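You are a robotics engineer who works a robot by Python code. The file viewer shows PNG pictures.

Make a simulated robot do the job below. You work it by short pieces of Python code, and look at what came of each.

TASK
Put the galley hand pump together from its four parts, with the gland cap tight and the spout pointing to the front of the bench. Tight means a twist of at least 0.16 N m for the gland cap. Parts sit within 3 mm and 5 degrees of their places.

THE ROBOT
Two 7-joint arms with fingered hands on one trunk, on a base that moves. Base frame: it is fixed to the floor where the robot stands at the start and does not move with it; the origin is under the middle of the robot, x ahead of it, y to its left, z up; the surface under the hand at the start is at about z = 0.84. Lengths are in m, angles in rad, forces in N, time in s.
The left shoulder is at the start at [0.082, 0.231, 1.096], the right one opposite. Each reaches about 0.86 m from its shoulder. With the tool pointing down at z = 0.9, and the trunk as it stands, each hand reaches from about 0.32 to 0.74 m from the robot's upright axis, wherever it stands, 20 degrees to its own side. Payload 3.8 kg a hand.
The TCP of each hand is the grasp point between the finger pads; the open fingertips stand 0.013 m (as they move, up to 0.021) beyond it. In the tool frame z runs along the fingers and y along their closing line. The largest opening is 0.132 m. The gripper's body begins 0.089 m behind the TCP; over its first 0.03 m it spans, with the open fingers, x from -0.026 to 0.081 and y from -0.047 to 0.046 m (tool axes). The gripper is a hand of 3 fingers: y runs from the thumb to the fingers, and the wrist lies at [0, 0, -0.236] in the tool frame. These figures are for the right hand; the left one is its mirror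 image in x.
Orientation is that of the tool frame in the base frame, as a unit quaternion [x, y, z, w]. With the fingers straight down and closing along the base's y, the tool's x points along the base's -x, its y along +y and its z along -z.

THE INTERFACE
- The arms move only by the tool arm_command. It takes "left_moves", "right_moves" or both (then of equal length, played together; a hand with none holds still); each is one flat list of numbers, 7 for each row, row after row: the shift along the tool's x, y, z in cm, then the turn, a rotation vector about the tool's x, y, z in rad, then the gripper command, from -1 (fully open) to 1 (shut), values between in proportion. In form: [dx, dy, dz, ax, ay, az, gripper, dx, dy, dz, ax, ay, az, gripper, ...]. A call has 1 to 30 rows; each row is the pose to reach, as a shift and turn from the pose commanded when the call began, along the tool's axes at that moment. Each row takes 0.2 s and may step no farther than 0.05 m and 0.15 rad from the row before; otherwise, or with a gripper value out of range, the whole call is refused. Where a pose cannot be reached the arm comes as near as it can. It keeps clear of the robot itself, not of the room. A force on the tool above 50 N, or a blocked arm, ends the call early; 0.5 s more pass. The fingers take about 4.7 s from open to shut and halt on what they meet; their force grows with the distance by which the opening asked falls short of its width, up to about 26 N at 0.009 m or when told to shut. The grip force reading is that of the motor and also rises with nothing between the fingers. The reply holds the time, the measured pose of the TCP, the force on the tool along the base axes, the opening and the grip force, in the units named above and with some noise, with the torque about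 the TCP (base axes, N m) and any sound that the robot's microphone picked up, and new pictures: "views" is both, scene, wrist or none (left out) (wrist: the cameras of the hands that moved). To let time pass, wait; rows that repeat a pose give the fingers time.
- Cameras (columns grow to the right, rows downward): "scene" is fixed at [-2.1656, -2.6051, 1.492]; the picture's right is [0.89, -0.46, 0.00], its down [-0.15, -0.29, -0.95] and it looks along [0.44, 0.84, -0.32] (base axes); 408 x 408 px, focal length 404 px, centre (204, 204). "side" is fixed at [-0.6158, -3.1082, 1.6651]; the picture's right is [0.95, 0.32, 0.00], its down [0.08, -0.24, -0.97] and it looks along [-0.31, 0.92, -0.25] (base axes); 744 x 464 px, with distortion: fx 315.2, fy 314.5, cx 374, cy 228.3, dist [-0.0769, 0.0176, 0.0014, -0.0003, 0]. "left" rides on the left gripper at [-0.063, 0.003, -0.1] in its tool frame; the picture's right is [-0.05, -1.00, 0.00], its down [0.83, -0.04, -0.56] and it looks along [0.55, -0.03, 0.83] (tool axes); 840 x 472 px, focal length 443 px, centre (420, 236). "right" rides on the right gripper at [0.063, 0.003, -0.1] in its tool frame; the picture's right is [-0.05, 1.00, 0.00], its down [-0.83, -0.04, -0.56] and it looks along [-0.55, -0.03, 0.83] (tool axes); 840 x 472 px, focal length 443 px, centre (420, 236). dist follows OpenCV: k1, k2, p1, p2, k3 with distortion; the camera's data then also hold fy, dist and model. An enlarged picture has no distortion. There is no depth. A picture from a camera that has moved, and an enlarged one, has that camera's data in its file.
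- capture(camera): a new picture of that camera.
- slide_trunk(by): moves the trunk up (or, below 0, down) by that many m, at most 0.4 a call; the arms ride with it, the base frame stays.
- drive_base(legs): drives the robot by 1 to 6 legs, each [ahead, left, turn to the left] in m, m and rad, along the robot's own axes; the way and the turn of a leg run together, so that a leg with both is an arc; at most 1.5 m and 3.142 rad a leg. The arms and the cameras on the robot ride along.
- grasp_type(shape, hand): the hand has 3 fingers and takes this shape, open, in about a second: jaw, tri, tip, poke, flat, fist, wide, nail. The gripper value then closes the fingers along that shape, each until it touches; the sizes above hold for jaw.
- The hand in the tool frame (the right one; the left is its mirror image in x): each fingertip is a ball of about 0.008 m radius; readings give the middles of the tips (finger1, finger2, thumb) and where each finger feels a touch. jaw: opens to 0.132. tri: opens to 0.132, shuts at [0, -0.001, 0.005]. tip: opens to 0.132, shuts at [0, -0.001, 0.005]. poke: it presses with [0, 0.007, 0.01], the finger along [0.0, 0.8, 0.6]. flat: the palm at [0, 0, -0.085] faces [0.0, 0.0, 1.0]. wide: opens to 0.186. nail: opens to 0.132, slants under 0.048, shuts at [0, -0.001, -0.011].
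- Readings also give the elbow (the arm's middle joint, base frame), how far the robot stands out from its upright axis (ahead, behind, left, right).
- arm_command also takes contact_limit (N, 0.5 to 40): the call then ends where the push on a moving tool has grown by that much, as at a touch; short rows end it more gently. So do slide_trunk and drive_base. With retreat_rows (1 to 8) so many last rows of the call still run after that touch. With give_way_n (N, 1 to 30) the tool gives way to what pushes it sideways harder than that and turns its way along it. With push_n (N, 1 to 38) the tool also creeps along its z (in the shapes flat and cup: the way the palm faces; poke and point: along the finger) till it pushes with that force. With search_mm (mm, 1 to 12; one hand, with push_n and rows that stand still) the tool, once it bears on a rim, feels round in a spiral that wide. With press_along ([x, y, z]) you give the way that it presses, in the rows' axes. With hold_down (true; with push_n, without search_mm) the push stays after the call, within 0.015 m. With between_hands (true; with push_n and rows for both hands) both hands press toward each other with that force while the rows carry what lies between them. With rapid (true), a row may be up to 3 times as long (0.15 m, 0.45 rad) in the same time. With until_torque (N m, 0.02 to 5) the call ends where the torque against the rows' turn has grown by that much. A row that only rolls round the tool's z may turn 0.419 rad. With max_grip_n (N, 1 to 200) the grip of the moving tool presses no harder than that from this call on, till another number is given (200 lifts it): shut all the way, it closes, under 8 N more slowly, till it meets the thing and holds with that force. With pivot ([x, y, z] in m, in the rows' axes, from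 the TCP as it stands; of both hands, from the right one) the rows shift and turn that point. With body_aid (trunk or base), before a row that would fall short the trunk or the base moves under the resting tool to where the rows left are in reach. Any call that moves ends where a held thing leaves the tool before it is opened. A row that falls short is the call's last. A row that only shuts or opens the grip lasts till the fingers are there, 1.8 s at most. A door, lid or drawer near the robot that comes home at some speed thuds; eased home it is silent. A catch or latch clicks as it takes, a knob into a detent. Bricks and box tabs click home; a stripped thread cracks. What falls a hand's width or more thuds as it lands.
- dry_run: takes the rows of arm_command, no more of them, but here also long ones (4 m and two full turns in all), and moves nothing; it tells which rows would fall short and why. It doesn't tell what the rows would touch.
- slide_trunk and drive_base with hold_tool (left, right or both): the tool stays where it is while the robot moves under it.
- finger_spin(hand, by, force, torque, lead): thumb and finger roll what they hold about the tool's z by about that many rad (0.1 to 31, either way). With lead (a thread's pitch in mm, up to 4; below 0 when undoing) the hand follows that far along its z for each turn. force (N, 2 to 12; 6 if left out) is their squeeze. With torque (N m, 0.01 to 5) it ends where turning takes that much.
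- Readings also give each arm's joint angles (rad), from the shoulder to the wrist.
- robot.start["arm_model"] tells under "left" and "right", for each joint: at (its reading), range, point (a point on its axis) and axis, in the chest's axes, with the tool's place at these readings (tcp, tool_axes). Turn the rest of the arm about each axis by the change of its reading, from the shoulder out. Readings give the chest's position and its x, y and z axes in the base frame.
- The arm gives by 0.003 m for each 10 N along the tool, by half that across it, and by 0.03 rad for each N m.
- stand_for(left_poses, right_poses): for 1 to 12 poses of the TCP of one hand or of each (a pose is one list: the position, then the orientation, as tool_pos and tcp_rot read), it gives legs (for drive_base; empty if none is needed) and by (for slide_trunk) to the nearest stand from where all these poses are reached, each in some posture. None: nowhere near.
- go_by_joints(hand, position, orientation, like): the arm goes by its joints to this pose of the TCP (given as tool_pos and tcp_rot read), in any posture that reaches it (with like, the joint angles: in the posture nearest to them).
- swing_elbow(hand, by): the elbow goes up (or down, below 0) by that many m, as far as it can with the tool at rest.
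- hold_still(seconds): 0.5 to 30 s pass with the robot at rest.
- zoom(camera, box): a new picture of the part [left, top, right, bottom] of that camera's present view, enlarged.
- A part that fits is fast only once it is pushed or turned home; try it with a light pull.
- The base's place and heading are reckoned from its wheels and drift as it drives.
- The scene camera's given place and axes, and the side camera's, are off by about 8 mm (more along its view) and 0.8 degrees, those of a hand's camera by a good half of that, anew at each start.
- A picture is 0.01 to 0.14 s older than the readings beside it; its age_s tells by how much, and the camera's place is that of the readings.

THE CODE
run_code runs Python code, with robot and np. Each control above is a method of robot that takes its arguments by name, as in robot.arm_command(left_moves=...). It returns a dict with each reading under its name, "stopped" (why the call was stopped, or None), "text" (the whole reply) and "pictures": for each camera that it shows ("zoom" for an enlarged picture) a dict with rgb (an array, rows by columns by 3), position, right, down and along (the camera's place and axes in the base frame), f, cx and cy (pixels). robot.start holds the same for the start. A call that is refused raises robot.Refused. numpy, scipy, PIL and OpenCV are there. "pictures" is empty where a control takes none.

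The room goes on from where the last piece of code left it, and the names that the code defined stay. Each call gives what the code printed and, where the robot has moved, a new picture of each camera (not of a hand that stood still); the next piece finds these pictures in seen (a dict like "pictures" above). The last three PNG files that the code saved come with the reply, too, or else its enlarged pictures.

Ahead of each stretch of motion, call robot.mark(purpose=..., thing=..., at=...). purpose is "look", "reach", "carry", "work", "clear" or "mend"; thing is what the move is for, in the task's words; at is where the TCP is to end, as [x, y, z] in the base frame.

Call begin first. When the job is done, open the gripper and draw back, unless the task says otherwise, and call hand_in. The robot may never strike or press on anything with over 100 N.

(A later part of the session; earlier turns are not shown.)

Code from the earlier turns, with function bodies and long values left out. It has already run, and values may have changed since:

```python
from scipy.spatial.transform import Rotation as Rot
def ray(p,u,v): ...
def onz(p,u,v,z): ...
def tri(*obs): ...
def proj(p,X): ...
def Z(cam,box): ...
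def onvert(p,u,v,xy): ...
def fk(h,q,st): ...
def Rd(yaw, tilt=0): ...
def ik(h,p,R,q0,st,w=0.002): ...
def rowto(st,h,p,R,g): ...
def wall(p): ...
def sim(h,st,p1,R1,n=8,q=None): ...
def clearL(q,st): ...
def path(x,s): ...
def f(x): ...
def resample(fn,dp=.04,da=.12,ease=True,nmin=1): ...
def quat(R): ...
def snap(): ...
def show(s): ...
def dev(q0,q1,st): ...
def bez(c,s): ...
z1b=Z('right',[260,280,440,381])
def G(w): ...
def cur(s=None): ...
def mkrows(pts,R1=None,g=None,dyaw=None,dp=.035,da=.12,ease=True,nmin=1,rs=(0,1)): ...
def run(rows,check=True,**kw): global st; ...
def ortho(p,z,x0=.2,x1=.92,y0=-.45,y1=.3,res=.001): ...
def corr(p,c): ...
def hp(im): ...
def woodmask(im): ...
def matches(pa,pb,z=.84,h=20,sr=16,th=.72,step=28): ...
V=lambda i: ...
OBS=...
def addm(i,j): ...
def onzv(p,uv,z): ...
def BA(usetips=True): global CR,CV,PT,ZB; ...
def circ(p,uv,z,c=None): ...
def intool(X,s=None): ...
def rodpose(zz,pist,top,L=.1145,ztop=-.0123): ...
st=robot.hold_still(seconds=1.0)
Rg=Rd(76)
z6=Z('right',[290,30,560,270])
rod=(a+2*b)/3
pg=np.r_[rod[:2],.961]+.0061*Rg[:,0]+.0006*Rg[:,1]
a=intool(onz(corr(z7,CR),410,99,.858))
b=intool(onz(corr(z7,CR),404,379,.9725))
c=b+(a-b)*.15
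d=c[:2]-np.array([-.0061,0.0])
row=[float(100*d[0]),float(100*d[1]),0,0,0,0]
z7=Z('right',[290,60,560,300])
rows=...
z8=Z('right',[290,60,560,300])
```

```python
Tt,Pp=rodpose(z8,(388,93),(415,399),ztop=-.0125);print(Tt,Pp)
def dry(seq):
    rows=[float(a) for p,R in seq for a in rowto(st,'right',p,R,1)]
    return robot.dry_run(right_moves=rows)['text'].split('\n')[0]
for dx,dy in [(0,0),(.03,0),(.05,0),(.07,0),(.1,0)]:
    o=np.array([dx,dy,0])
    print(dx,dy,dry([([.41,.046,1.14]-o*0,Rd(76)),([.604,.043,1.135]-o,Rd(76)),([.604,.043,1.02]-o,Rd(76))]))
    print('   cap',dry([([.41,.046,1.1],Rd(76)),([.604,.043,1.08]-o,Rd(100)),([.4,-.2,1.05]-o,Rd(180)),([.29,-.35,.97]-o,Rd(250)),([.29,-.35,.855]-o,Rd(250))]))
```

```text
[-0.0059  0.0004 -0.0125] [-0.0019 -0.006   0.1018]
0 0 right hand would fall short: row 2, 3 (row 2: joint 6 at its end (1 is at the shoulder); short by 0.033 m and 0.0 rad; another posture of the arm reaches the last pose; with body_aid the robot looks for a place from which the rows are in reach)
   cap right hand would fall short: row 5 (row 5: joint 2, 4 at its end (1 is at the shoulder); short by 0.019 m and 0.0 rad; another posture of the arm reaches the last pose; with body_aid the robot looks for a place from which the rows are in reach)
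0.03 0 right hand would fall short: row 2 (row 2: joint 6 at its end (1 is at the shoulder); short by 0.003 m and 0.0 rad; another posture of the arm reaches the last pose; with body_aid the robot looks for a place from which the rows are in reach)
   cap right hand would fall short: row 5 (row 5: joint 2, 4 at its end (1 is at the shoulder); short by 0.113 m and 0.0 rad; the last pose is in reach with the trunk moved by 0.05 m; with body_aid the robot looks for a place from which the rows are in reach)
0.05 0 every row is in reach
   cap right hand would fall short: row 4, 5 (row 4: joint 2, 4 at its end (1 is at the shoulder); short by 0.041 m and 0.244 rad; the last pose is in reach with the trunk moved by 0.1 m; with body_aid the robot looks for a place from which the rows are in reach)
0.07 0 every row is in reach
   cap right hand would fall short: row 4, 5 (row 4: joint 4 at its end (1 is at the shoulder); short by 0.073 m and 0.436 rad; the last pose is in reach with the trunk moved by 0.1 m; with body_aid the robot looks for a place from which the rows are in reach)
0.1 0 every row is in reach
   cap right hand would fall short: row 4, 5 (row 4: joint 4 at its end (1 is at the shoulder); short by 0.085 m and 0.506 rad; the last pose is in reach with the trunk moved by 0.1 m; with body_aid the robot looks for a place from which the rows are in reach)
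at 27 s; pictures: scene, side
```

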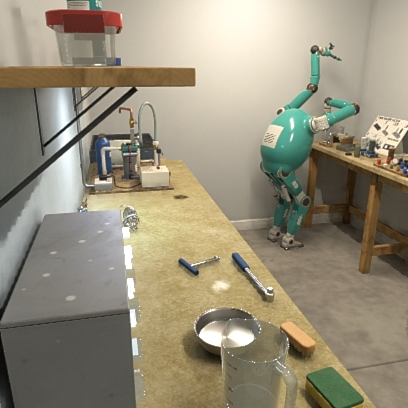

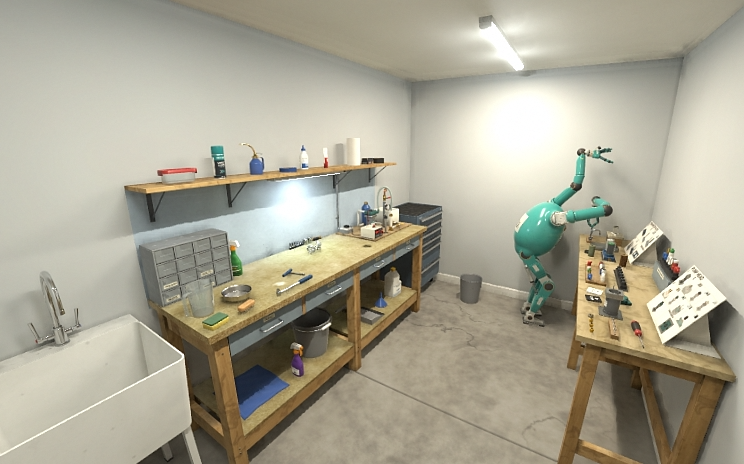

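```python
for extra in [[],[[.725,-.085,.865]+quat(Rd(76))]]:
    r=robot.stand_for(right_poses=[[.29,-.35,.855]+quat(Rd(250)),[.29,-.35,.97]+quat(Rd(250)),[.604,.043,1.14]+quat(Rd(76)),[.604,.043,.995]+quat(Rd(76))]+extra);print(r['text'])
for y in [76,120,166,220,256,300]:
    ax=(Pp-Tt)/.1145
    Rc=Rd(y)@Rot.align_vectors([[0,0,1]],[ax])[0].as_matrix()
    tp=np.array([.604,.043,1.003])-Rc@(Pp+ax*.015)
    print(y,tp,dry([([.41,.046,1.13],Rd((76+y)/2)),(tp,Rc),(tp-[0,0,.1],Rc)]))
```

```text
legs: [[0.0, 0.0, 1.047]]
by: 0.0
legs: [[0.0, 0.0, 1.047]]
by: 0.0
76 [0.6023 0.0377 1.1198] right hand would fall short: row 2, 3 (row 2: joint 6 at its end (1 is at the shoulder); short by 0.022 m and 0.0 rad; another posture of the arm reaches the last pose; with body_aid the robot looks for a place from which the rows are in reach)
120 [0.6065 0.0381 1.1198] right hand would fall short: row 2, 3 (row 2: joint 6 at its end (1 is at the shoulder); short by 0.034 m and 0.07 rad; another posture of the arm reaches the last pose; with body_aid the robot looks for a place from which the rows are in reach)
166 [0.6093 0.0413 1.1198] right hand would fall short: row 2, 3 (row 2: joint 6 at its end (1 is at the shoulder); short by 0.044 m and 0.175 rad; no clear posture reaches the last pose from here; it does with the base 0.1 m ahead and 0.0 to the left; it does with the tool turned by [0.14, -0.227, 0.0] rad about the base axes; with body_aid the robot looks for a place from which the rows are in reach)
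220 [0.6084 0.0463 1.1198] right hand would fall short: row 2, 3 (row 2: joint 6 at its end (1 is at the shoulder); short by 0.04 m and 0.262 rad; another posture of the arm reaches the last pose; with body_aid the robot looks for a place from which the rows are in reach)
256 [0.6057 0.0483 1.1198] right hand would fall short: row 2, 3 (row 2: joint 3, 7 at its end (1 is at the shoulder); short by 0.037 m and 0.96 rad; another posture of the arm reaches the last pose; with body_aid the robot looks for a place from which the rows are in reach)
300 [0.6015 0.0479 1.1198] right hand would fall short: row 2, 3 (row 2: joint 7 at its end (1 is at the shoulder); short by 0.008 m and 0.157 rad; another posture of the arm reaches the last pose; with body_aid the robot looks for a place from which the rows are in reach)
at 27 s; pictures: scene, side
```

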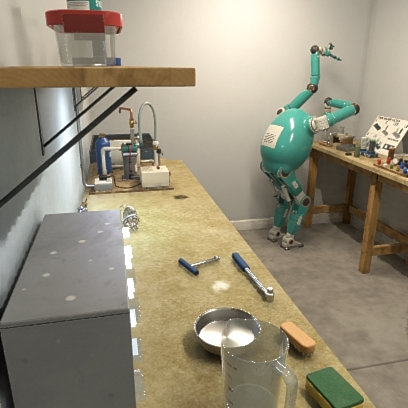

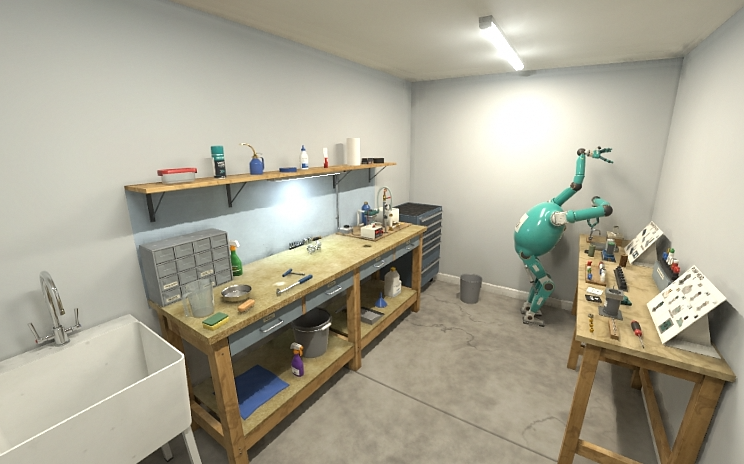

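```python
robot.mark(purpose='carry',thing='plunger',at=[.604,.043,1.02])
st=robot.slide_trunk(by=.1);print(st['text']);print(snap())
print(np.array(fk('right',st['right_joint angles'],st)[2]))
z8=Z('right',[290,60,560,300])
```

```text
t: 29.1
left_tool_pos: [0.4863, 0.082, 1.6993]
left_tcp_rot: [0.268, 0.694, 0.233, 0.626]
left_ft_force: [0.0, 0.8, 0.6]
left_moment: [0.04, 0.03, 0.01]
left_width: 0.1322
left_gripper_force: 0.0
left_shape: jaw
left_fingertips: [[-0.0118, 0.0744, 0.0048], [0.0116, 0.0738, 0.0049], [0.0005, -0.0752, 0.0041]]
left_joint angles: [2.616, -0.016, 0.887, 0.929, 2.279, 1.58, -2.414]
left_elbow: [0.2002, 0.0745, 1.4273]
right_tool_pos: [0.4126, 0.046, 1.0784]
right_tcp_rot: [-0.614, 0.789, 0.001, 0.002]
right_ft_force: [0.7, -0.1, -0.1]
right_moment: [0.0, 0.01, -0.01]
right_width: 0.0001
right_gripper_force: 11.9
right_shape: jaw
right_fingertips: [[0.012, 0.0001, 0.0022], [-0.0124, 0.0096, 0.0059], [0.0006, -0.0087, 0.0037]]
right_touch: [-, [-0.0096, 0.0049, 0.0065], [-0.0032, -0.0046, 0.0036]]
right_joint angles: [1.948, 0.538, -1.262, 1.541, -1.306, 1.634, 1.681]
right_elbow: [0.3464, -0.244, 1.2869]
trunk travel left (down, up): [-0.475, 0.006]
robot x, y, heading: [0.0036, -0.0017, -0.003]
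stands out: [0.508, 0.28, 0.314, 0.317]
chest position: [-0.0097, 0.0005, 1.1776]
chest axes: [[0.9878, 0.0, -0.1557], [0.0, 1.0, 0.0001], [0.1557, -0.0001, 0.9878]]
9
[[ 0.0101 -0.1734  1.1745]
 [ 0.033  -0.2341  1.1979]
 [ 0.1255 -0.2457  1.2235]
 [ 0.3446 -0.2433  1.2853]
 [ 0.3857 -0.1535  1.2995]
 [ 0.4132  0.0465  1.3132]
 [ 0.4134  0.0467  1.2582]]
at 29 s; pictures: scene, right, left, side, 132_zoom.png
```

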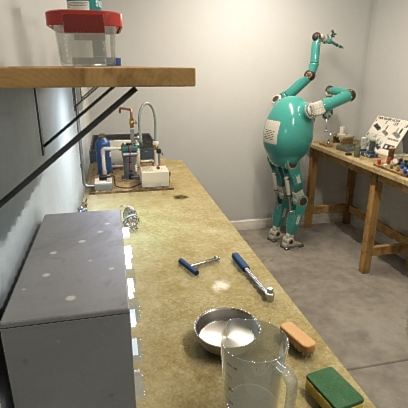

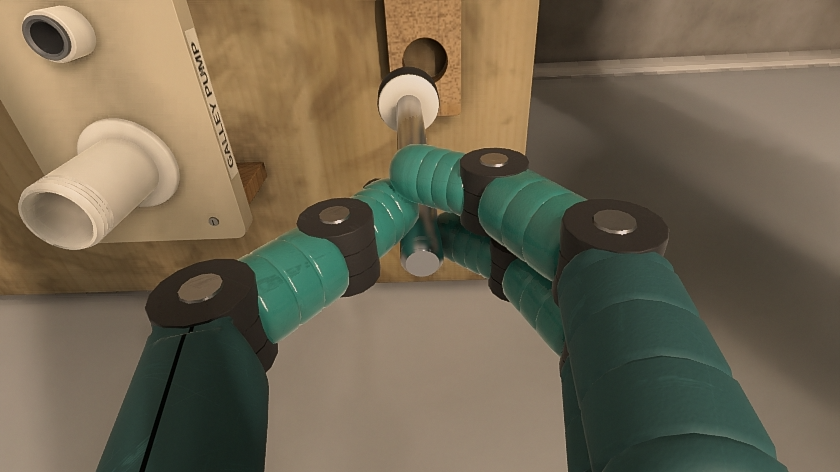

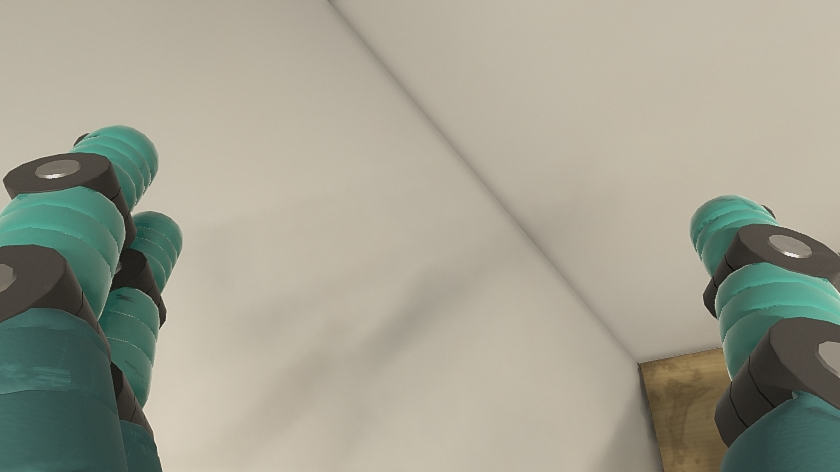

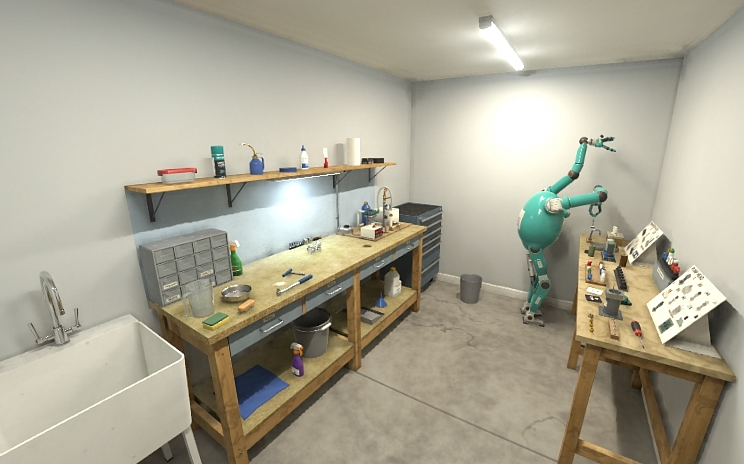

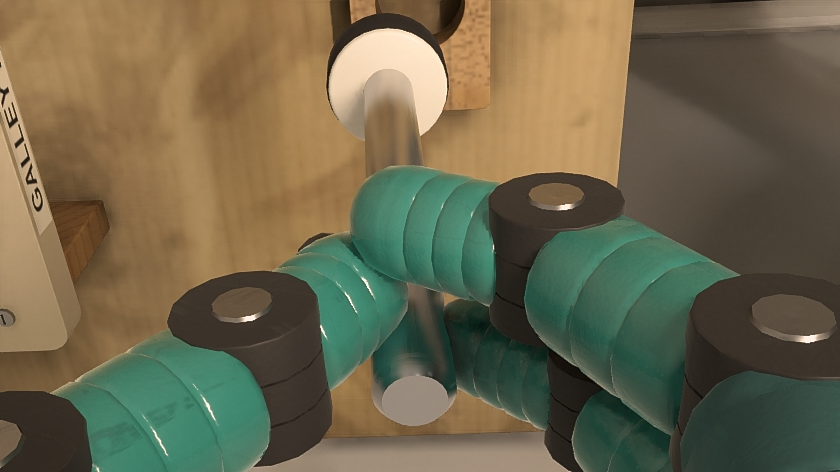

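```python
z9a=Z('right',[0,110,260,256]);z9b=Z('right',[0,0,220,124])
for dx in [.07,.1,.12,.14]:
    o=np.array([dx,0,0])
    print(dx,dry([([.45,.046,1.14],Rd(76)),([.604,.043,1.135]-o,Rd(76)),([.604,.043,1.02]-o,Rd(76))]))
    print('   cap',dry([([.604,.043,1.08]-o,Rd(100)),([.4,-.2,1.05]-o,Rd(180)),([.29,-.35,.97]-o,Rd(250)),([.29,-.35,.855]-o,Rd(250)),([.29,-.35,.97]-o,Rd(250)),([.4,-.2,1.05]-o,Rd(250)),([.604,.043,1.08]-o,Rd(256)),([.604,.043,1.0]-o,Rd(256))]))
    print('   knob',dry([([.604,.043,1.08]-o,Rd(76)),([.72,-.085,1.0]-o,Rd(76)),([.72,-.085,.865]-o,Rd(76))]))
```

```text
0.07 every row is in reach
   cap right hand would fall short: row 3, 7, 8 (row 3: joint 4 at its end (1 is at the shoulder); short by 0.056 m and 0.349 rad; another posture of the arm reaches the last pose; with body_aid the robot looks for a place from which the rows are in reach)
   knob right hand would fall short: row 2, 3 (row 2: the arm is stretched; short by 0.032 m and 0.0 rad; the last pose is in reach with the trunk moved by -0.15 m; with body_aid the robot looks for a place from which the rows are in reach)
0.1 every row is in reach
   cap right hand would fall short: row 3, 4, 5, 6, 7, 8 (row 3: joint 4, 6 at its end (1 is at the shoulder); short by 0.13 m and 0.785 rad; another posture of the arm reaches the last pose; with body_aid the robot looks for a place from which the rows are in reach)
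   knob every row is in reach
0.12 every row is in reach
   cap right hand would fall short: row 3, 4, 5, 6, 7, 8 (row 3: joint 4 at its end (1 is at the shoulder); short by 0.164 m and 0.995 rad; another posture of the arm reaches the last pose; with body_aid the robot looks for a place from which the rows are in reach)
   knob every row is in reach
0.14 every row is in reach
   cap right hand would fall short: row 3, 4, 5, 6, 7, 8 (row 3: joint 4, 6 at its end (1 is at the shoulder); short by 0.191 m and 1.152 rad; another posture of the arm reaches the last pose; with body_aid the robot looks for a place from which the rows are in reach)
   knob every row is in reach
at 29 s; pictures: scene, side, 134_zoom.png, 135_zoom.png
```

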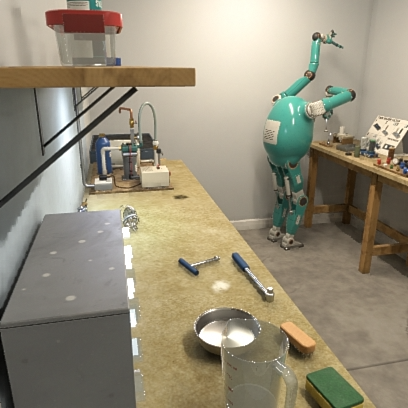

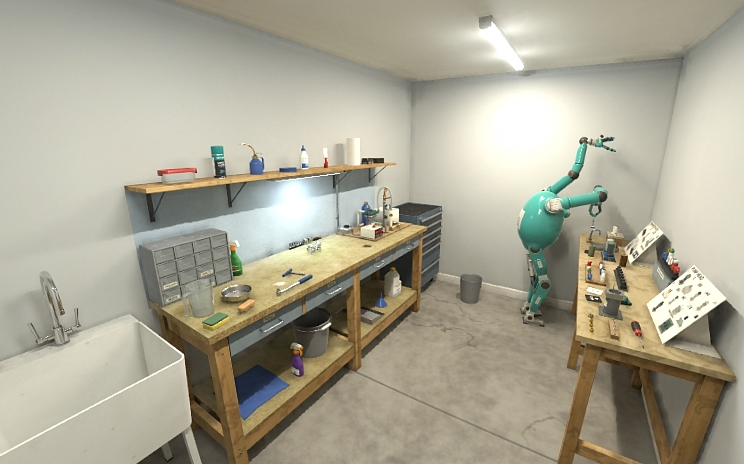

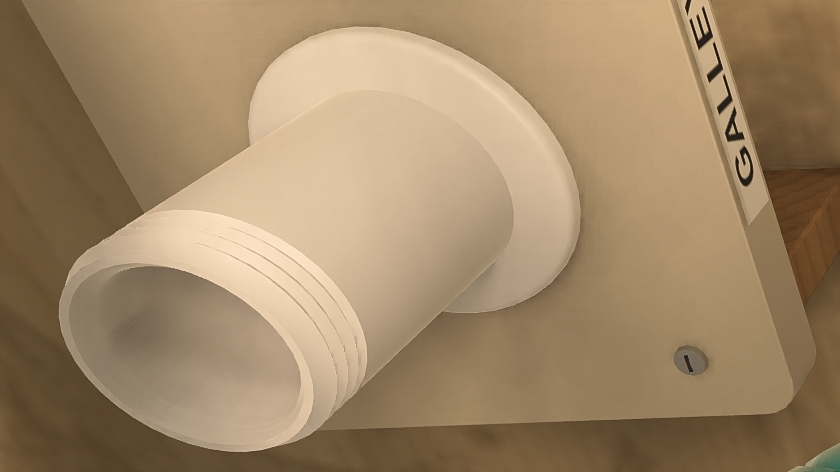

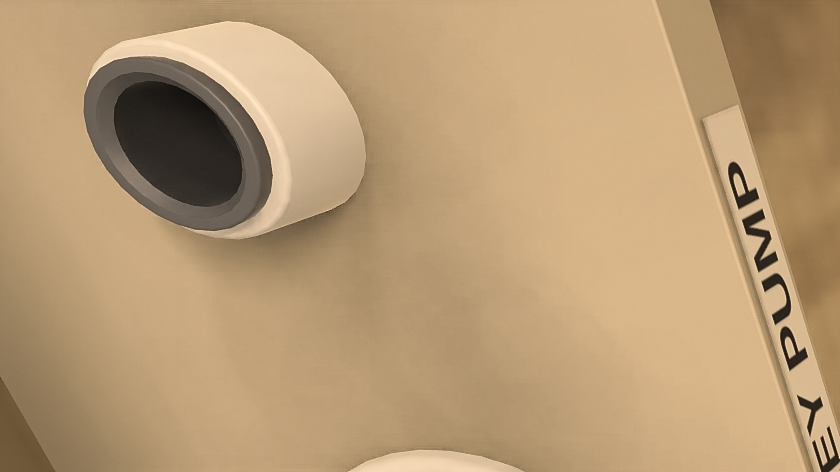

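```python
OBS['socket'].append((9,z9b,179,142));OBS['dscrew2'].append((9,z9a,691,360));OBS['lab1'].append((9,z9b,703,119));OBS['lab2'].append((9,z9a,750,226))
for j in (0,1,2): addm(9,j)
BA()
e1=[(289,370),(310,312),(370,263),(440,248),(495,263),(519,305),(500,362),(440,410),(365,427),(310,410)]
e9=[(59,313),(78,270),(140,250),(220,268),(285,325),(313,390),(295,436),(240,451),(160,431),(90,377)]
for z in (.99,.9925,.995,.9975): print(z,circ(z1b,e1,z,CV[1]),circ(z9a,e9,z,CV[9]))
print('flange',circ(z9a,[(248,125),(275,62),(362,27),(470,55),(550,125),(580,210),(550,285),(470,313)],.929,CV[9]))
print('sock in',circ(z9b,[(114,120),(125,90),(155,81),(210,105),(243,170),(232,198),(203,206),(145,178)],.942,CV[9]))
for dx in [.05,.06,.07,.08]:
    o=np.array([dx,0,0])
    print(dx,dry([([.45,.046,1.14],Rd(76)),([.604,.043,1.13]-o,Rd(76)),([.604,.043,1.02]-o,Rd(76))]))
    print('   cap',dry([([.604,.043,1.08]-o,Rd(76)),([.42,-.2,1.03]-o,Rd(160)),([.33,-.33,.94]-o,Rd(240)),([.29,-.35,.88]-o,Rd(240)),([.29,-.35,.855]-o,Rd(240)),([.33,-.33,.92]-o,Rd(240)),([.42,-.2,1.03]-o,Rd(240)),([.604,.043,1.08]-o,Rd(240)),([.604,.043,1.0]-o,Rd(240)),([.604,.043,1.0]-o,Rd(120)),([.604,.043,1.0]-o,Rd(0)),([.604,.043,1.0]-o,Rd(-40))]))
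```

```text
9 0 0
9 1 5
9 2 6
piston [0.4129 0.0554 0.8584] 2.7
rodtop [0.4131 0.0554 0.9729] 0.9
rscrewL [0.4215 0.0864 0.8626] 1.7
rscrewR [ 0.3867 -0.0442  0.8626] 0.1
dscrew1 [ 0.5401 -0.0457  0.9254] 0.5
dscrew2 [0.5778 0.098  0.9257] 0.7
socket [ 0.5847 -0.0301  0.9439] 0.5
lab1 [ 0.5292 -0.0116  0.9211] 0.8
lab2 [0.5516 0.0751 0.922 ] 1.0
bcorner [0.3919 0.2805 0.8434] 0.3
0 1 0.2
1 2 0.28
0 2 0.15
1 L 0.36
2 L 0.27
0 L 0.44
9 1 0.33
9 2 0.33
tips mm [[0.3, 0.3], [0.5, 0.6], [-0.4, 0.5]]
CR [ 0.0017  0.0022 -0.0041 -0.0045 -0.0064  0.0025] sd [0.0006 0.0007 0.0014 0.0017 0.0023 0.0027] CL [-0.0024  0.0006  0.0101 -0.008  -0.0011  0.0024] z 0.8431754341180795 0.0018672008904716242
0.99 (array([0.6071, 0.0466, 0.0184]), np.float64(0.0003)) (array([0.6073, 0.0454, 0.0187]), np.float64(0.0009))
0.9925 (array([0.6049, 0.0449, 0.0182]), np.float64(0.0003)) (array([0.6045, 0.0446, 0.0185]), np.float64(0.0009))
0.995 (array([0.6026, 0.0432, 0.018 ]), np.float64(0.0003)) (array([0.6017, 0.0438, 0.0182]), np.float64(0.0009))
0.9975 (array([0.6004, 0.0416, 0.0178]), np.float64(0.0003)) (array([0.5989, 0.0431, 0.018 ]), np.float64(0.0008))
flange (array([0.6026, 0.0444, 0.0301]), np.float64(0.0006))
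sock in (array([ 0.5865, -0.03  ,  0.0078]), np.float64(0.0001))
0.05 every row is in reach
   cap every row is in reach
0.06 every row is in reach
   cap every row is in reach
0.07 every row is in reach
   cap right hand would fall short: row 4 (row 4: joint 4 at its end (1 is at the shoulder); short by 0.015 m and 0.0 rad; another posture of the arm reaches the last pose; with body_aid the robot looks for a place from which the rows are in reach)
0.08 every row is in reach
   cap right hand would fall short: row 8, 9, 10, 11, 12 (row 8: joint 1, 2 at its end (1 is at the shoulder); short by 0.271 m and 0.0 rad; another posture of the arm reaches the last pose; with body_aid the robot looks for a place from which the rows are in reach)
at 29 s; pictures: scene, side
```

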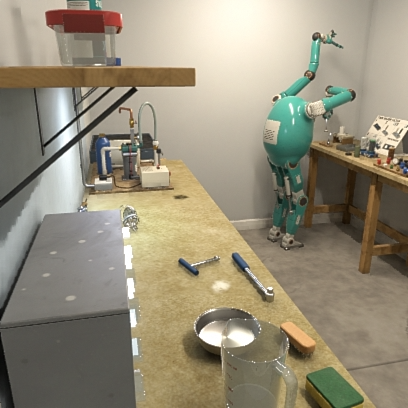

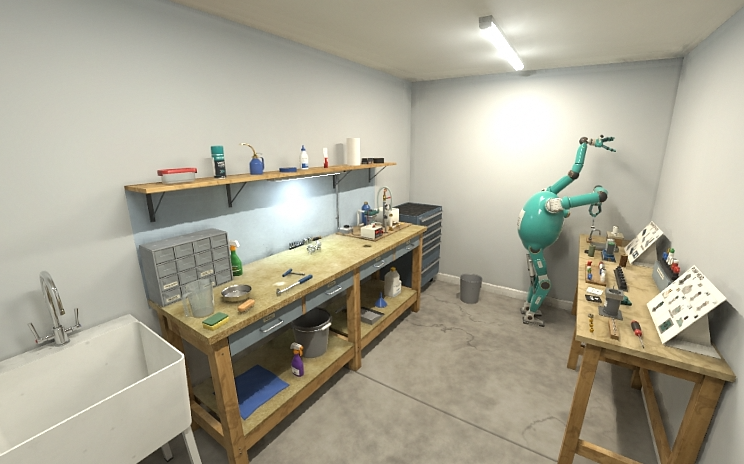

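```python
Tt,Pp=rodpose(z8,(388,86),(415,400),ztop=-.0125);print(Tt,Pp)
BAR=np.array([.6032,.044,.994])
robot.mark(purpose='carry',thing='plunger',at=[.603,.04,1.02])
st=robot.drive_base(legs=[[.055,0,0]]);show(st)
ax=(Pp-Tt)/.1145
Rc=Rd(76)@Rot.align_vectors([[0,0,1]],[ax])[0].as_matrix()
tp=BAR+[0,0,.018]-Rc@(Pp+ax*.015);print(tp)
p,R=cur()
run(mkrows([[p[0]+.03,p[1],1.14],tp],Rc,1,dp=.025));print(snap())
z10=Z('right',[300,10,540,290]);z10b=Z('right',[330,30,490,150])
```

```text
[-0.0088  0.0004 -0.0125] [-0.002  -0.0056  0.1016]
t 30.6 stopped None
right_tool_pos: [0.467, 0.0476, 1.0813]
right_tcp_rot: [-0.615, 0.788, 0.0, 0.003]
right_ft_force: [-0.2, -0.1, -0.4]
right_moment: [0.0, 0.0, 0.02]
right_width: 0.0
right_gripper_force: 12.5
right_shape: jaw
right_fingertips: [[0.012, 0.0001, 0.0022], [-0.0124, 0.0096, 0.0059], [0.0006, -0.0087, 0.0037]]
right_touch: [-, [-0.0101, 0.0044, 0.0062], [-0.004, -0.0045, 0.0039]]
right_joint angles: [1.95, 0.538, -1.262, 1.541, -1.304, 1.635, 1.681]
right_elbow: [0.3979, -0.2442, 1.285]
robot x, y, heading: [0.0538, -0.0011, 0.001]
chest position: [0.042, 0.0003, 1.1793]
[0.601  0.0363 1.1285]
t 32.7 stopped None
right_tool_pos: [0.6014, 0.0354, 1.1257]
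right_tcp_rot: [-0.616, 0.787, 0.039, 0.006]
right_ft_force: [-0.4, 0.2, -1.6]
right_moment: [-0.03, -0.02, -0.04]
right_width: 0.0
right_gripper_force: 12.2
right_shape: jaw
right_fingertips: [[0.012, 0.0001, 0.0022], [-0.0124, 0.0096, 0.0059], [0.0006, -0.0087, 0.0037]]
right_touch: [-, [-0.0093, 0.0052, 0.0061], [-0.0037, -0.0037, 0.0042]]
right_joint angles: [2.021, 0.325, -1.265, 0.686, -1.318, 1.768, 1.077]
right_elbow: [0.3909, -0.1721, 1.2896]
right joints allow a turn about the tool's z of: [1.92, -4.014]
robot x, y, heading: [0.054, -0.0011, 0.001]
chest position: [0.0443, 0.0005, 1.1788]
10
at 33 s; pictures: scene, right, left, side, 162_zoom.png, 163_zoom.png
```

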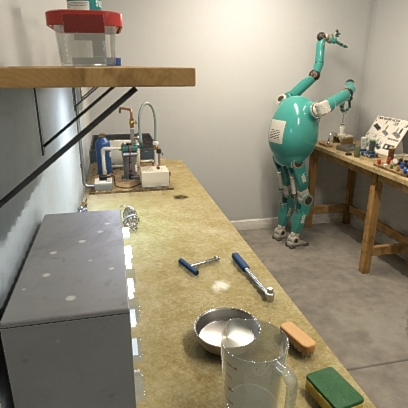

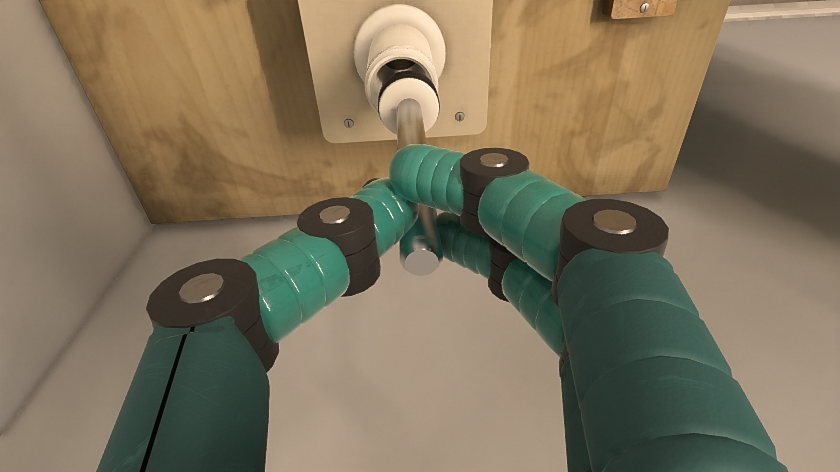

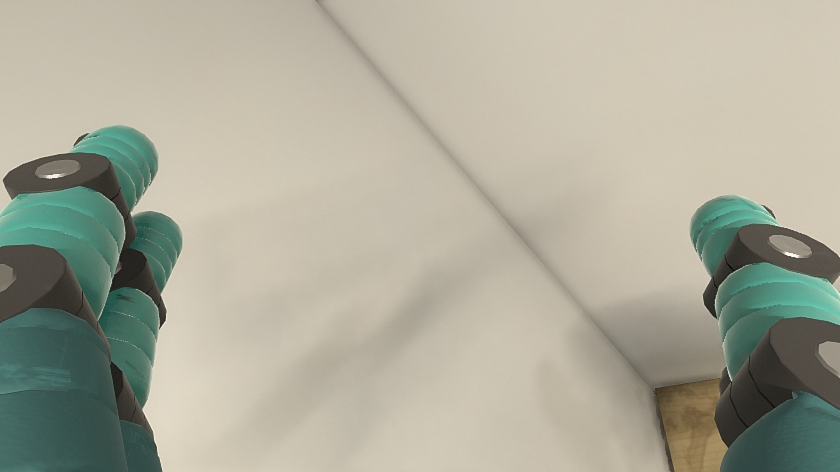

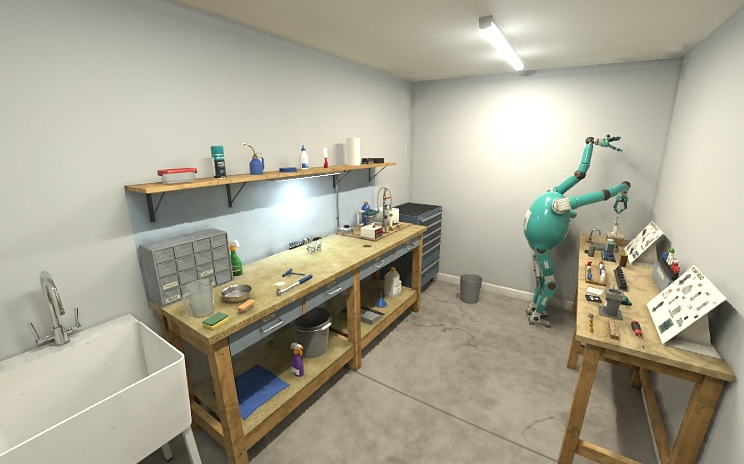

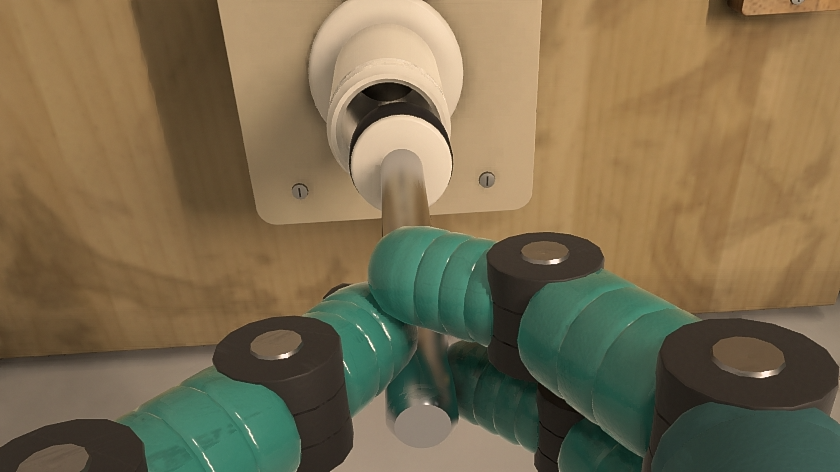

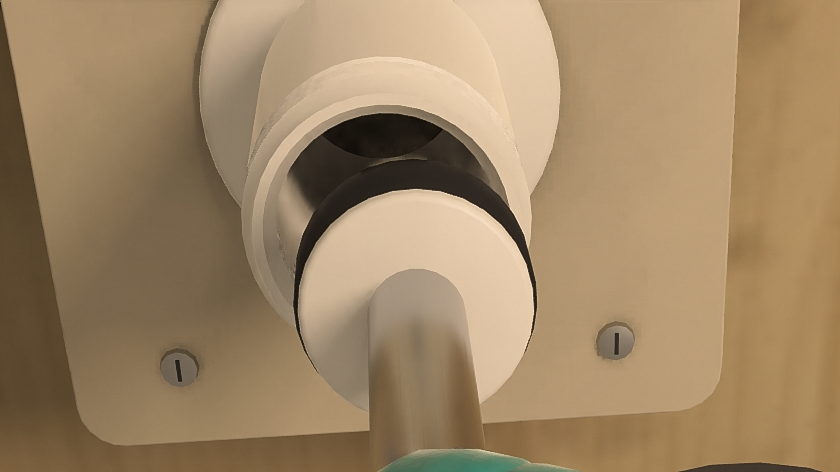

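```python
print('screw',onz(corr(z10b,CR),616,342,.9257),PT['dscrew2'])
print('bore',circ(z10b,[(277,215),(290,170),(330,127),(385,113),(440,126),(485,163),(285,265)],.9925))
print('topface',circ(z10b,[(251,225),(268,165),(320,110),(385,95),(450,110),(500,155),(270,292)],.994))
print('flange',circ(z10b,[(200,90),(215,15),(215,165),(560,85),(545,15),(545,160)],.929))
Tt,Pp=rodpose(z10,(401,163),(422,425),ztop=-.0125);p,R=cur();print(Tt,Pp,p+R@Tt,p+R@Pp)
print(circ(z10b,[(299,305),(330,228),(415,190),(500,225),(532,305),(505,378),(330,385)],(p+R@Pp)[2]))
```

```text
screw [0.5812 0.0987 0.9257] [0.5778 0.098  0.9257]
bore (array([0.6076, 0.0447, 0.0152]), np.float64(0.0002))
topface (array([0.608 , 0.0448, 0.018 ]), np.float64(0.0002))
flange (array([0.608 , 0.0449, 0.0294]), np.float64(0.0003))
[-0.008  -0.0007 -0.0125] [-0.0029 -0.0068  0.1017] [0.6045 0.0421 1.1386] [0.6047 0.0436 1.0241]
(array([0.6049, 0.0446, 0.0141]), np.float64(0.0001))
at 33 s; pictures: none, as the robot has not moved
```

```python
BAR=np.array([.6078,.0448,.994])
p,R=cur();sh=np.array([.003,.0007,0])
robot.mark(purpose='carry',thing='plunger',at=list(map(float,np.r_[(p+sh)[:2],1.02])))
pts=[p+sh*.7+[0,0,-.003],p+sh+[0,0,-.007]]+[p+sh+[0,0,-d] for d in np.arange(.011,.032,.004)]+[p+sh+[0,0,-d] for d in np.arange(.036,.112,.005)]
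run([float(a) for q in pts for a in rowto(st,'right',q,R,1)],contact_limit=3.0);print(snap())
z11=Z('right',[300,40,540,300]);zz=Z('side',[596,196,636,240])
```

```text
t 38.0 stopped stopped in row 24 (right hand): the force on the tool changed by as much as was asked; the commanded pose now lies on the row's line, as far along as the tool got
right_tool_pos: [0.6034, 0.0361, 1.0234]
right_tcp_rot: [-0.615, 0.788, 0.037, 0.007]
right_ft_force: [-0.7, -0.4, 0.8]
right_moment: [0.01, -0.03, 0.02]
right_width: 0.0
right_gripper_force: 11.7
right_shape: jaw
right_fingertips: [[0.0121, 0.0005, 0.0028], [-0.0123, 0.0009, 0.002], [0.0001, -0.0065, 0.0031]]
right_joint angles: [1.855, 0.351, -1.316, 0.869, -1.377, 1.595, 1.154]
right_elbow: [0.4043, -0.1946, 1.2374]
right joints allow a turn about the tool's z of: [1.92, -4.014]
robot x, y, heading: [0.0541, -0.0011, 0.001]
chest position: [0.0446, 0.0004, 1.1787]
stopped in row 24 (right hand): the force on the tool changed by as much as was asked; the commanded pose now lies on the row's line, as far along as the tool got
11
at 38 s; pictures: scene, right, side, 168_zoom.png, 169_zoom.png
```

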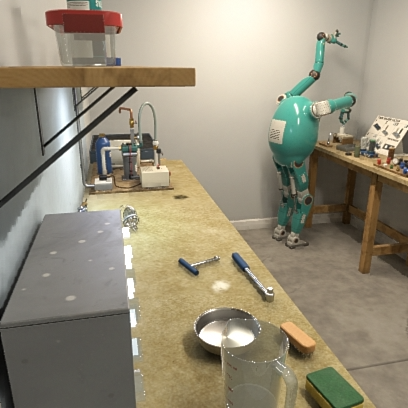

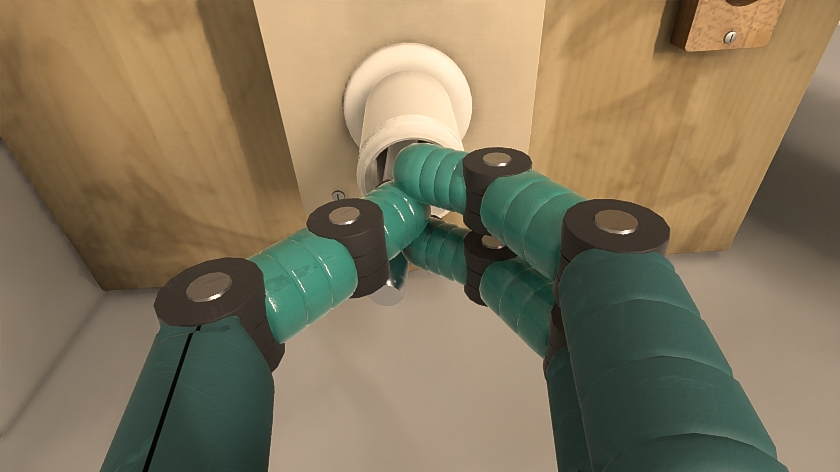

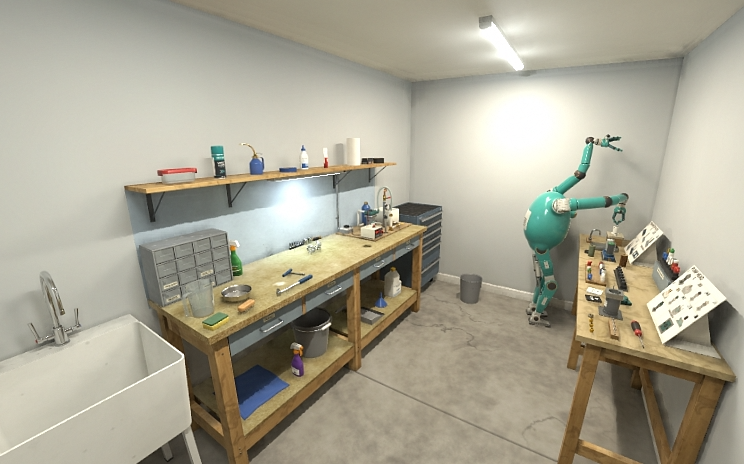

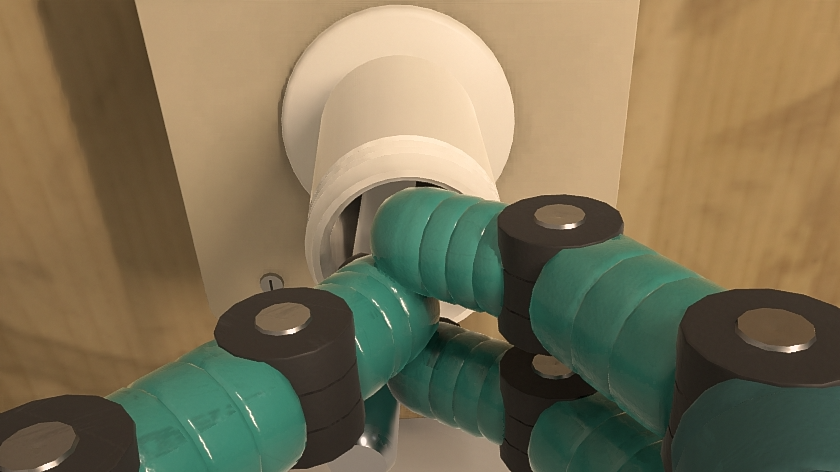

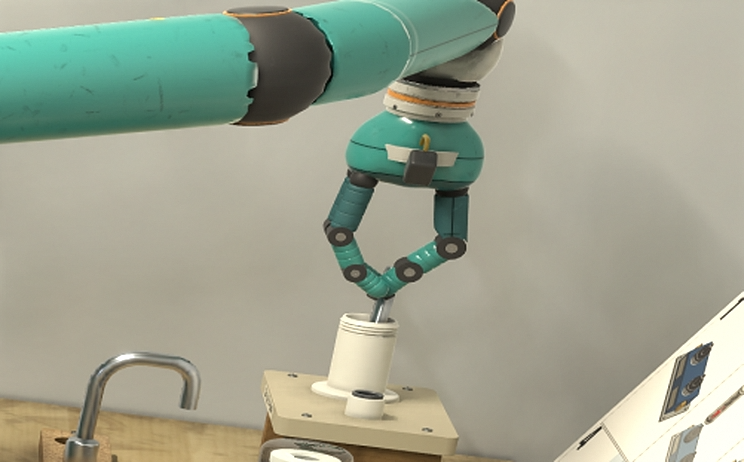

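```python
for z in (.89,.90,.91,.915,.92,.93):
    X=onzv(corr(z10b,CR),[(322,135),(345,151),(383,158),(420,149),(442,130)],z);print(z,np.linalg.norm(X[:,:2]-BAR[:2],axis=1))
for z in (1.035,1.04,1.045): print(onz(corr(V(11),CR),387,292,z))
```

```text
0.89 [0.0199 0.0207 0.0209 0.0207 0.0197]
0.9 [0.0174 0.0179 0.018  0.0179 0.0172]
0.91 [0.0151 0.0152 0.015  0.0151 0.0149]
0.915 [0.014  0.0138 0.0135 0.0138 0.0138]
0.92 [0.013  0.0125 0.012  0.0124 0.0127]
0.93 [0.0112 0.01   0.0091 0.0099 0.0109]
[0.6175 0.0511 1.035 ]
[0.6158 0.0466 1.04  ]
[0.6141 0.042  1.045 ]
at 38 s; pictures: none, as the robot has not moved
```

```python
p,R=cur()
robot.mark(purpose='clear',thing='plunger',at=[.585,.025,1.085])
rows=[.1,0,0,0,0,0,G(.022)]*2+mkrows([p+[0,-.003,.05],[.585,.025,1.085]],Rd(100),G(.072),dp=.015)
run(rows);print(snap())
z12=Z('right',[200,60,560,300]);zz=Z('side',[596,196,636,240])
```

```text
t 40.2 stopped None
right_tool_pos: [0.585, 0.0263, 1.0841]
right_tcp_rot: [0.766, -0.643, -0.002, -0.002]
right_ft_force: [0.1, 0.0, -0.6]
right_moment: [0.0, 0.02, 0.0]
right_width: 0.0715
right_gripper_force: 0.0
right_shape: jaw
right_fingertips: [[0.0118, 0.0441, 0.0046], [-0.011, 0.0433, 0.0052], [0.0009, -0.0446, 0.0041]]
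right_joint angles: [1.946, 0.414, -1.288, 0.979, -1.374, 1.702, 0.82]
right_elbow: [0.401, -0.2063, 1.274]
right joints allow a turn about the tool's z of: [2.269, -3.84]
robot x, y, heading: [0.054, -0.0011, 0.001]
chest position: [0.0444, 0.0004, 1.1787]
12
at 40 s; pictures: scene, right, side, 174_zoom.png, 175_zoom.png
```

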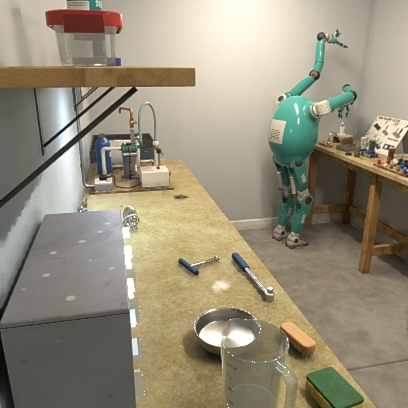

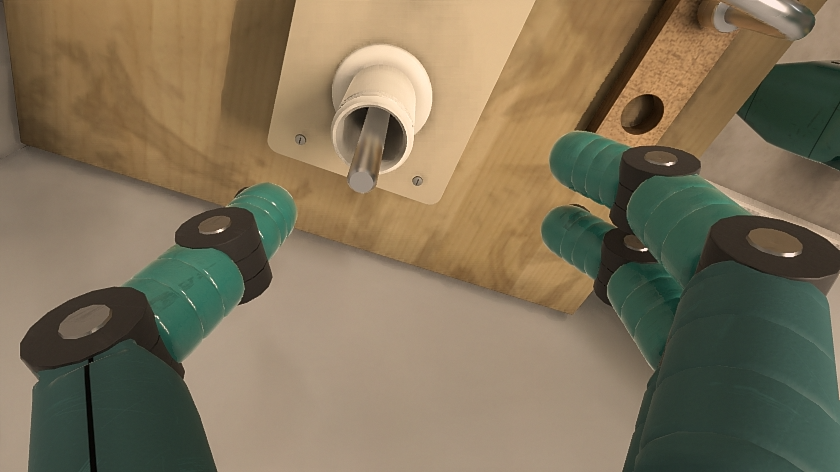

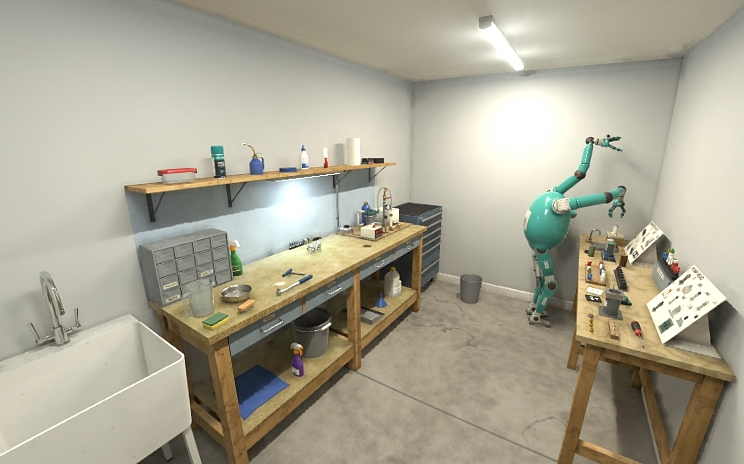

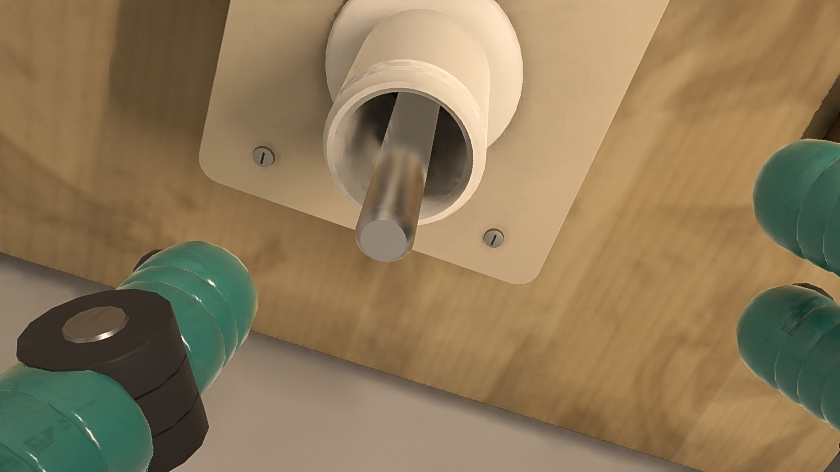

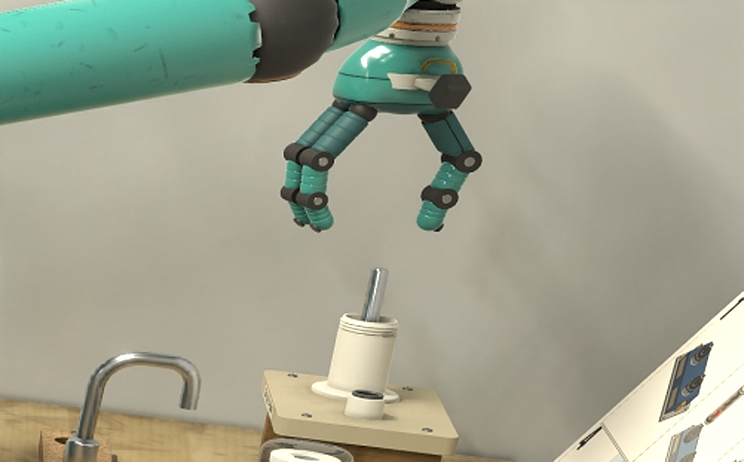

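```python
print('rod',onz(corr(z12,CR),383,240,1.04),'bore',circ(z12,[(335,150),(350,108),(402,88),(450,108),(473,155),(460,197),(430,217),(345,188)],.9925),onz(corr(z12,CR),493,238,.9257),onz(corr(z12,CR),263,156,.9257))
robot.mark(purpose='reach',thing='gland cap',at=[.292,-.352,.858])
run(mkrows([[.44,-.09,1.09],[.345,-.24,.985]],Rd(250),G(.072),dyaw=150,da=.13));print(snap())
```

```text
rod [0.6059 0.0411 1.04  ] bore (array([0.6063, 0.0437, 0.0166]), np.float64(0.0003)) [0.5796 0.0966 0.9257] [0.6559 0.0763 0.9257]
t 45.1 stopped None
right_tool_pos: [0.3461, -0.2436, 0.9881]
right_tcp_rot: [0.82, 0.573, 0.001, 0.002]
right_ft_force: [-0.1, -0.9, -0.8]
right_moment: [0.01, 0.01, -0.01]
right_width: 0.0716
right_gripper_force: 0.0
right_shape: jaw
right_fingertips: [[0.0118, 0.0441, 0.0046], [-0.011, 0.0433, 0.0052], [0.0009, -0.0446, 0.0041]]
right_joint angles: [1.312, 1.487, -0.974, 2.466, -1.419, 1.539, -1.492]
right_elbow: [0.2369, -0.5219, 1.2313]
right joints allow a turn about the tool's z of: [4.538, -1.396]
robot x, y, heading: [0.054, -0.0011, 0.001]
chest position: [0.0446, 0.0005, 1.1786]
13
at 45 s; pictures: scene, right, side
```

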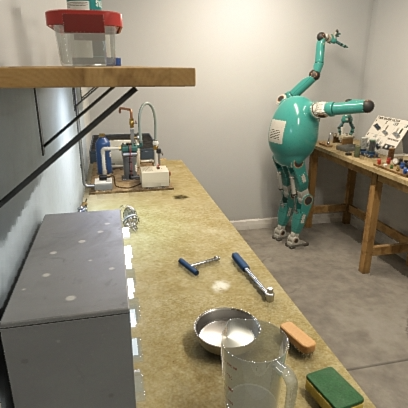

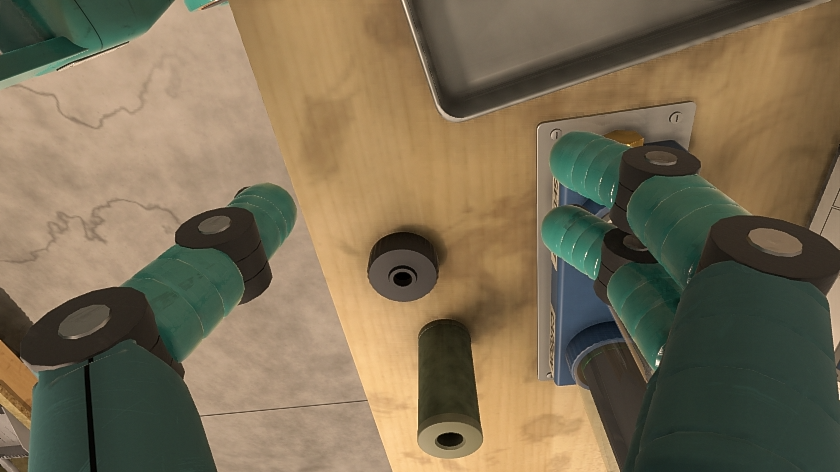

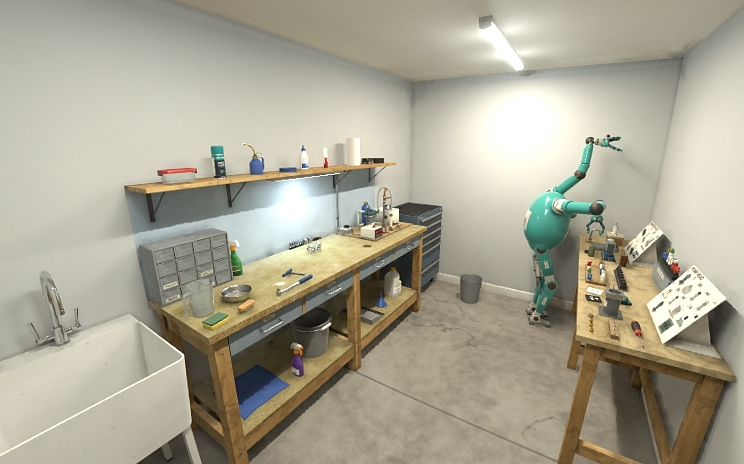

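```python
z13=Z('right',[340,222,470,310]);zz=Z('side',[582,232,614,262]);zz2=Z('scene',[330,135,370,170])
c=corr(V(13),CR)
print('cart base',circ(V(13),[(419,335),(428,323),(444,319),(460,323),(470,335)],.843))
for z in (.91,.92,.93): print(onz(c,450,439,z))
print('plate',onz(c,538,123,.845),onz(c,538,380,.845),onz(c,695,102,.845))
for z in (.98,.99,1.0): print(onz(corr(V(0),CR),197,187,z))
```

```text
cart base (array([ 0.2842, -0.4374,  0.0206]), np.float64(0.0004))
[ 0.2732 -0.4682  0.91  ]
[ 0.2787 -0.4526  0.92  ]
[ 0.2841 -0.4371  0.93  ]
plate [ 0.3995 -0.2928  0.845 ] [ 0.34   -0.5164  0.845 ] [ 0.4833 -0.3159  0.845 ]
[ 0.4185 -0.3563  0.98  ]
[ 0.4136 -0.3503  0.99  ]
[ 0.4086 -0.3443  1.    ]
at 45 s; pictures: 181_zoom.png, 182_zoom.png, 183_zoom.png
```

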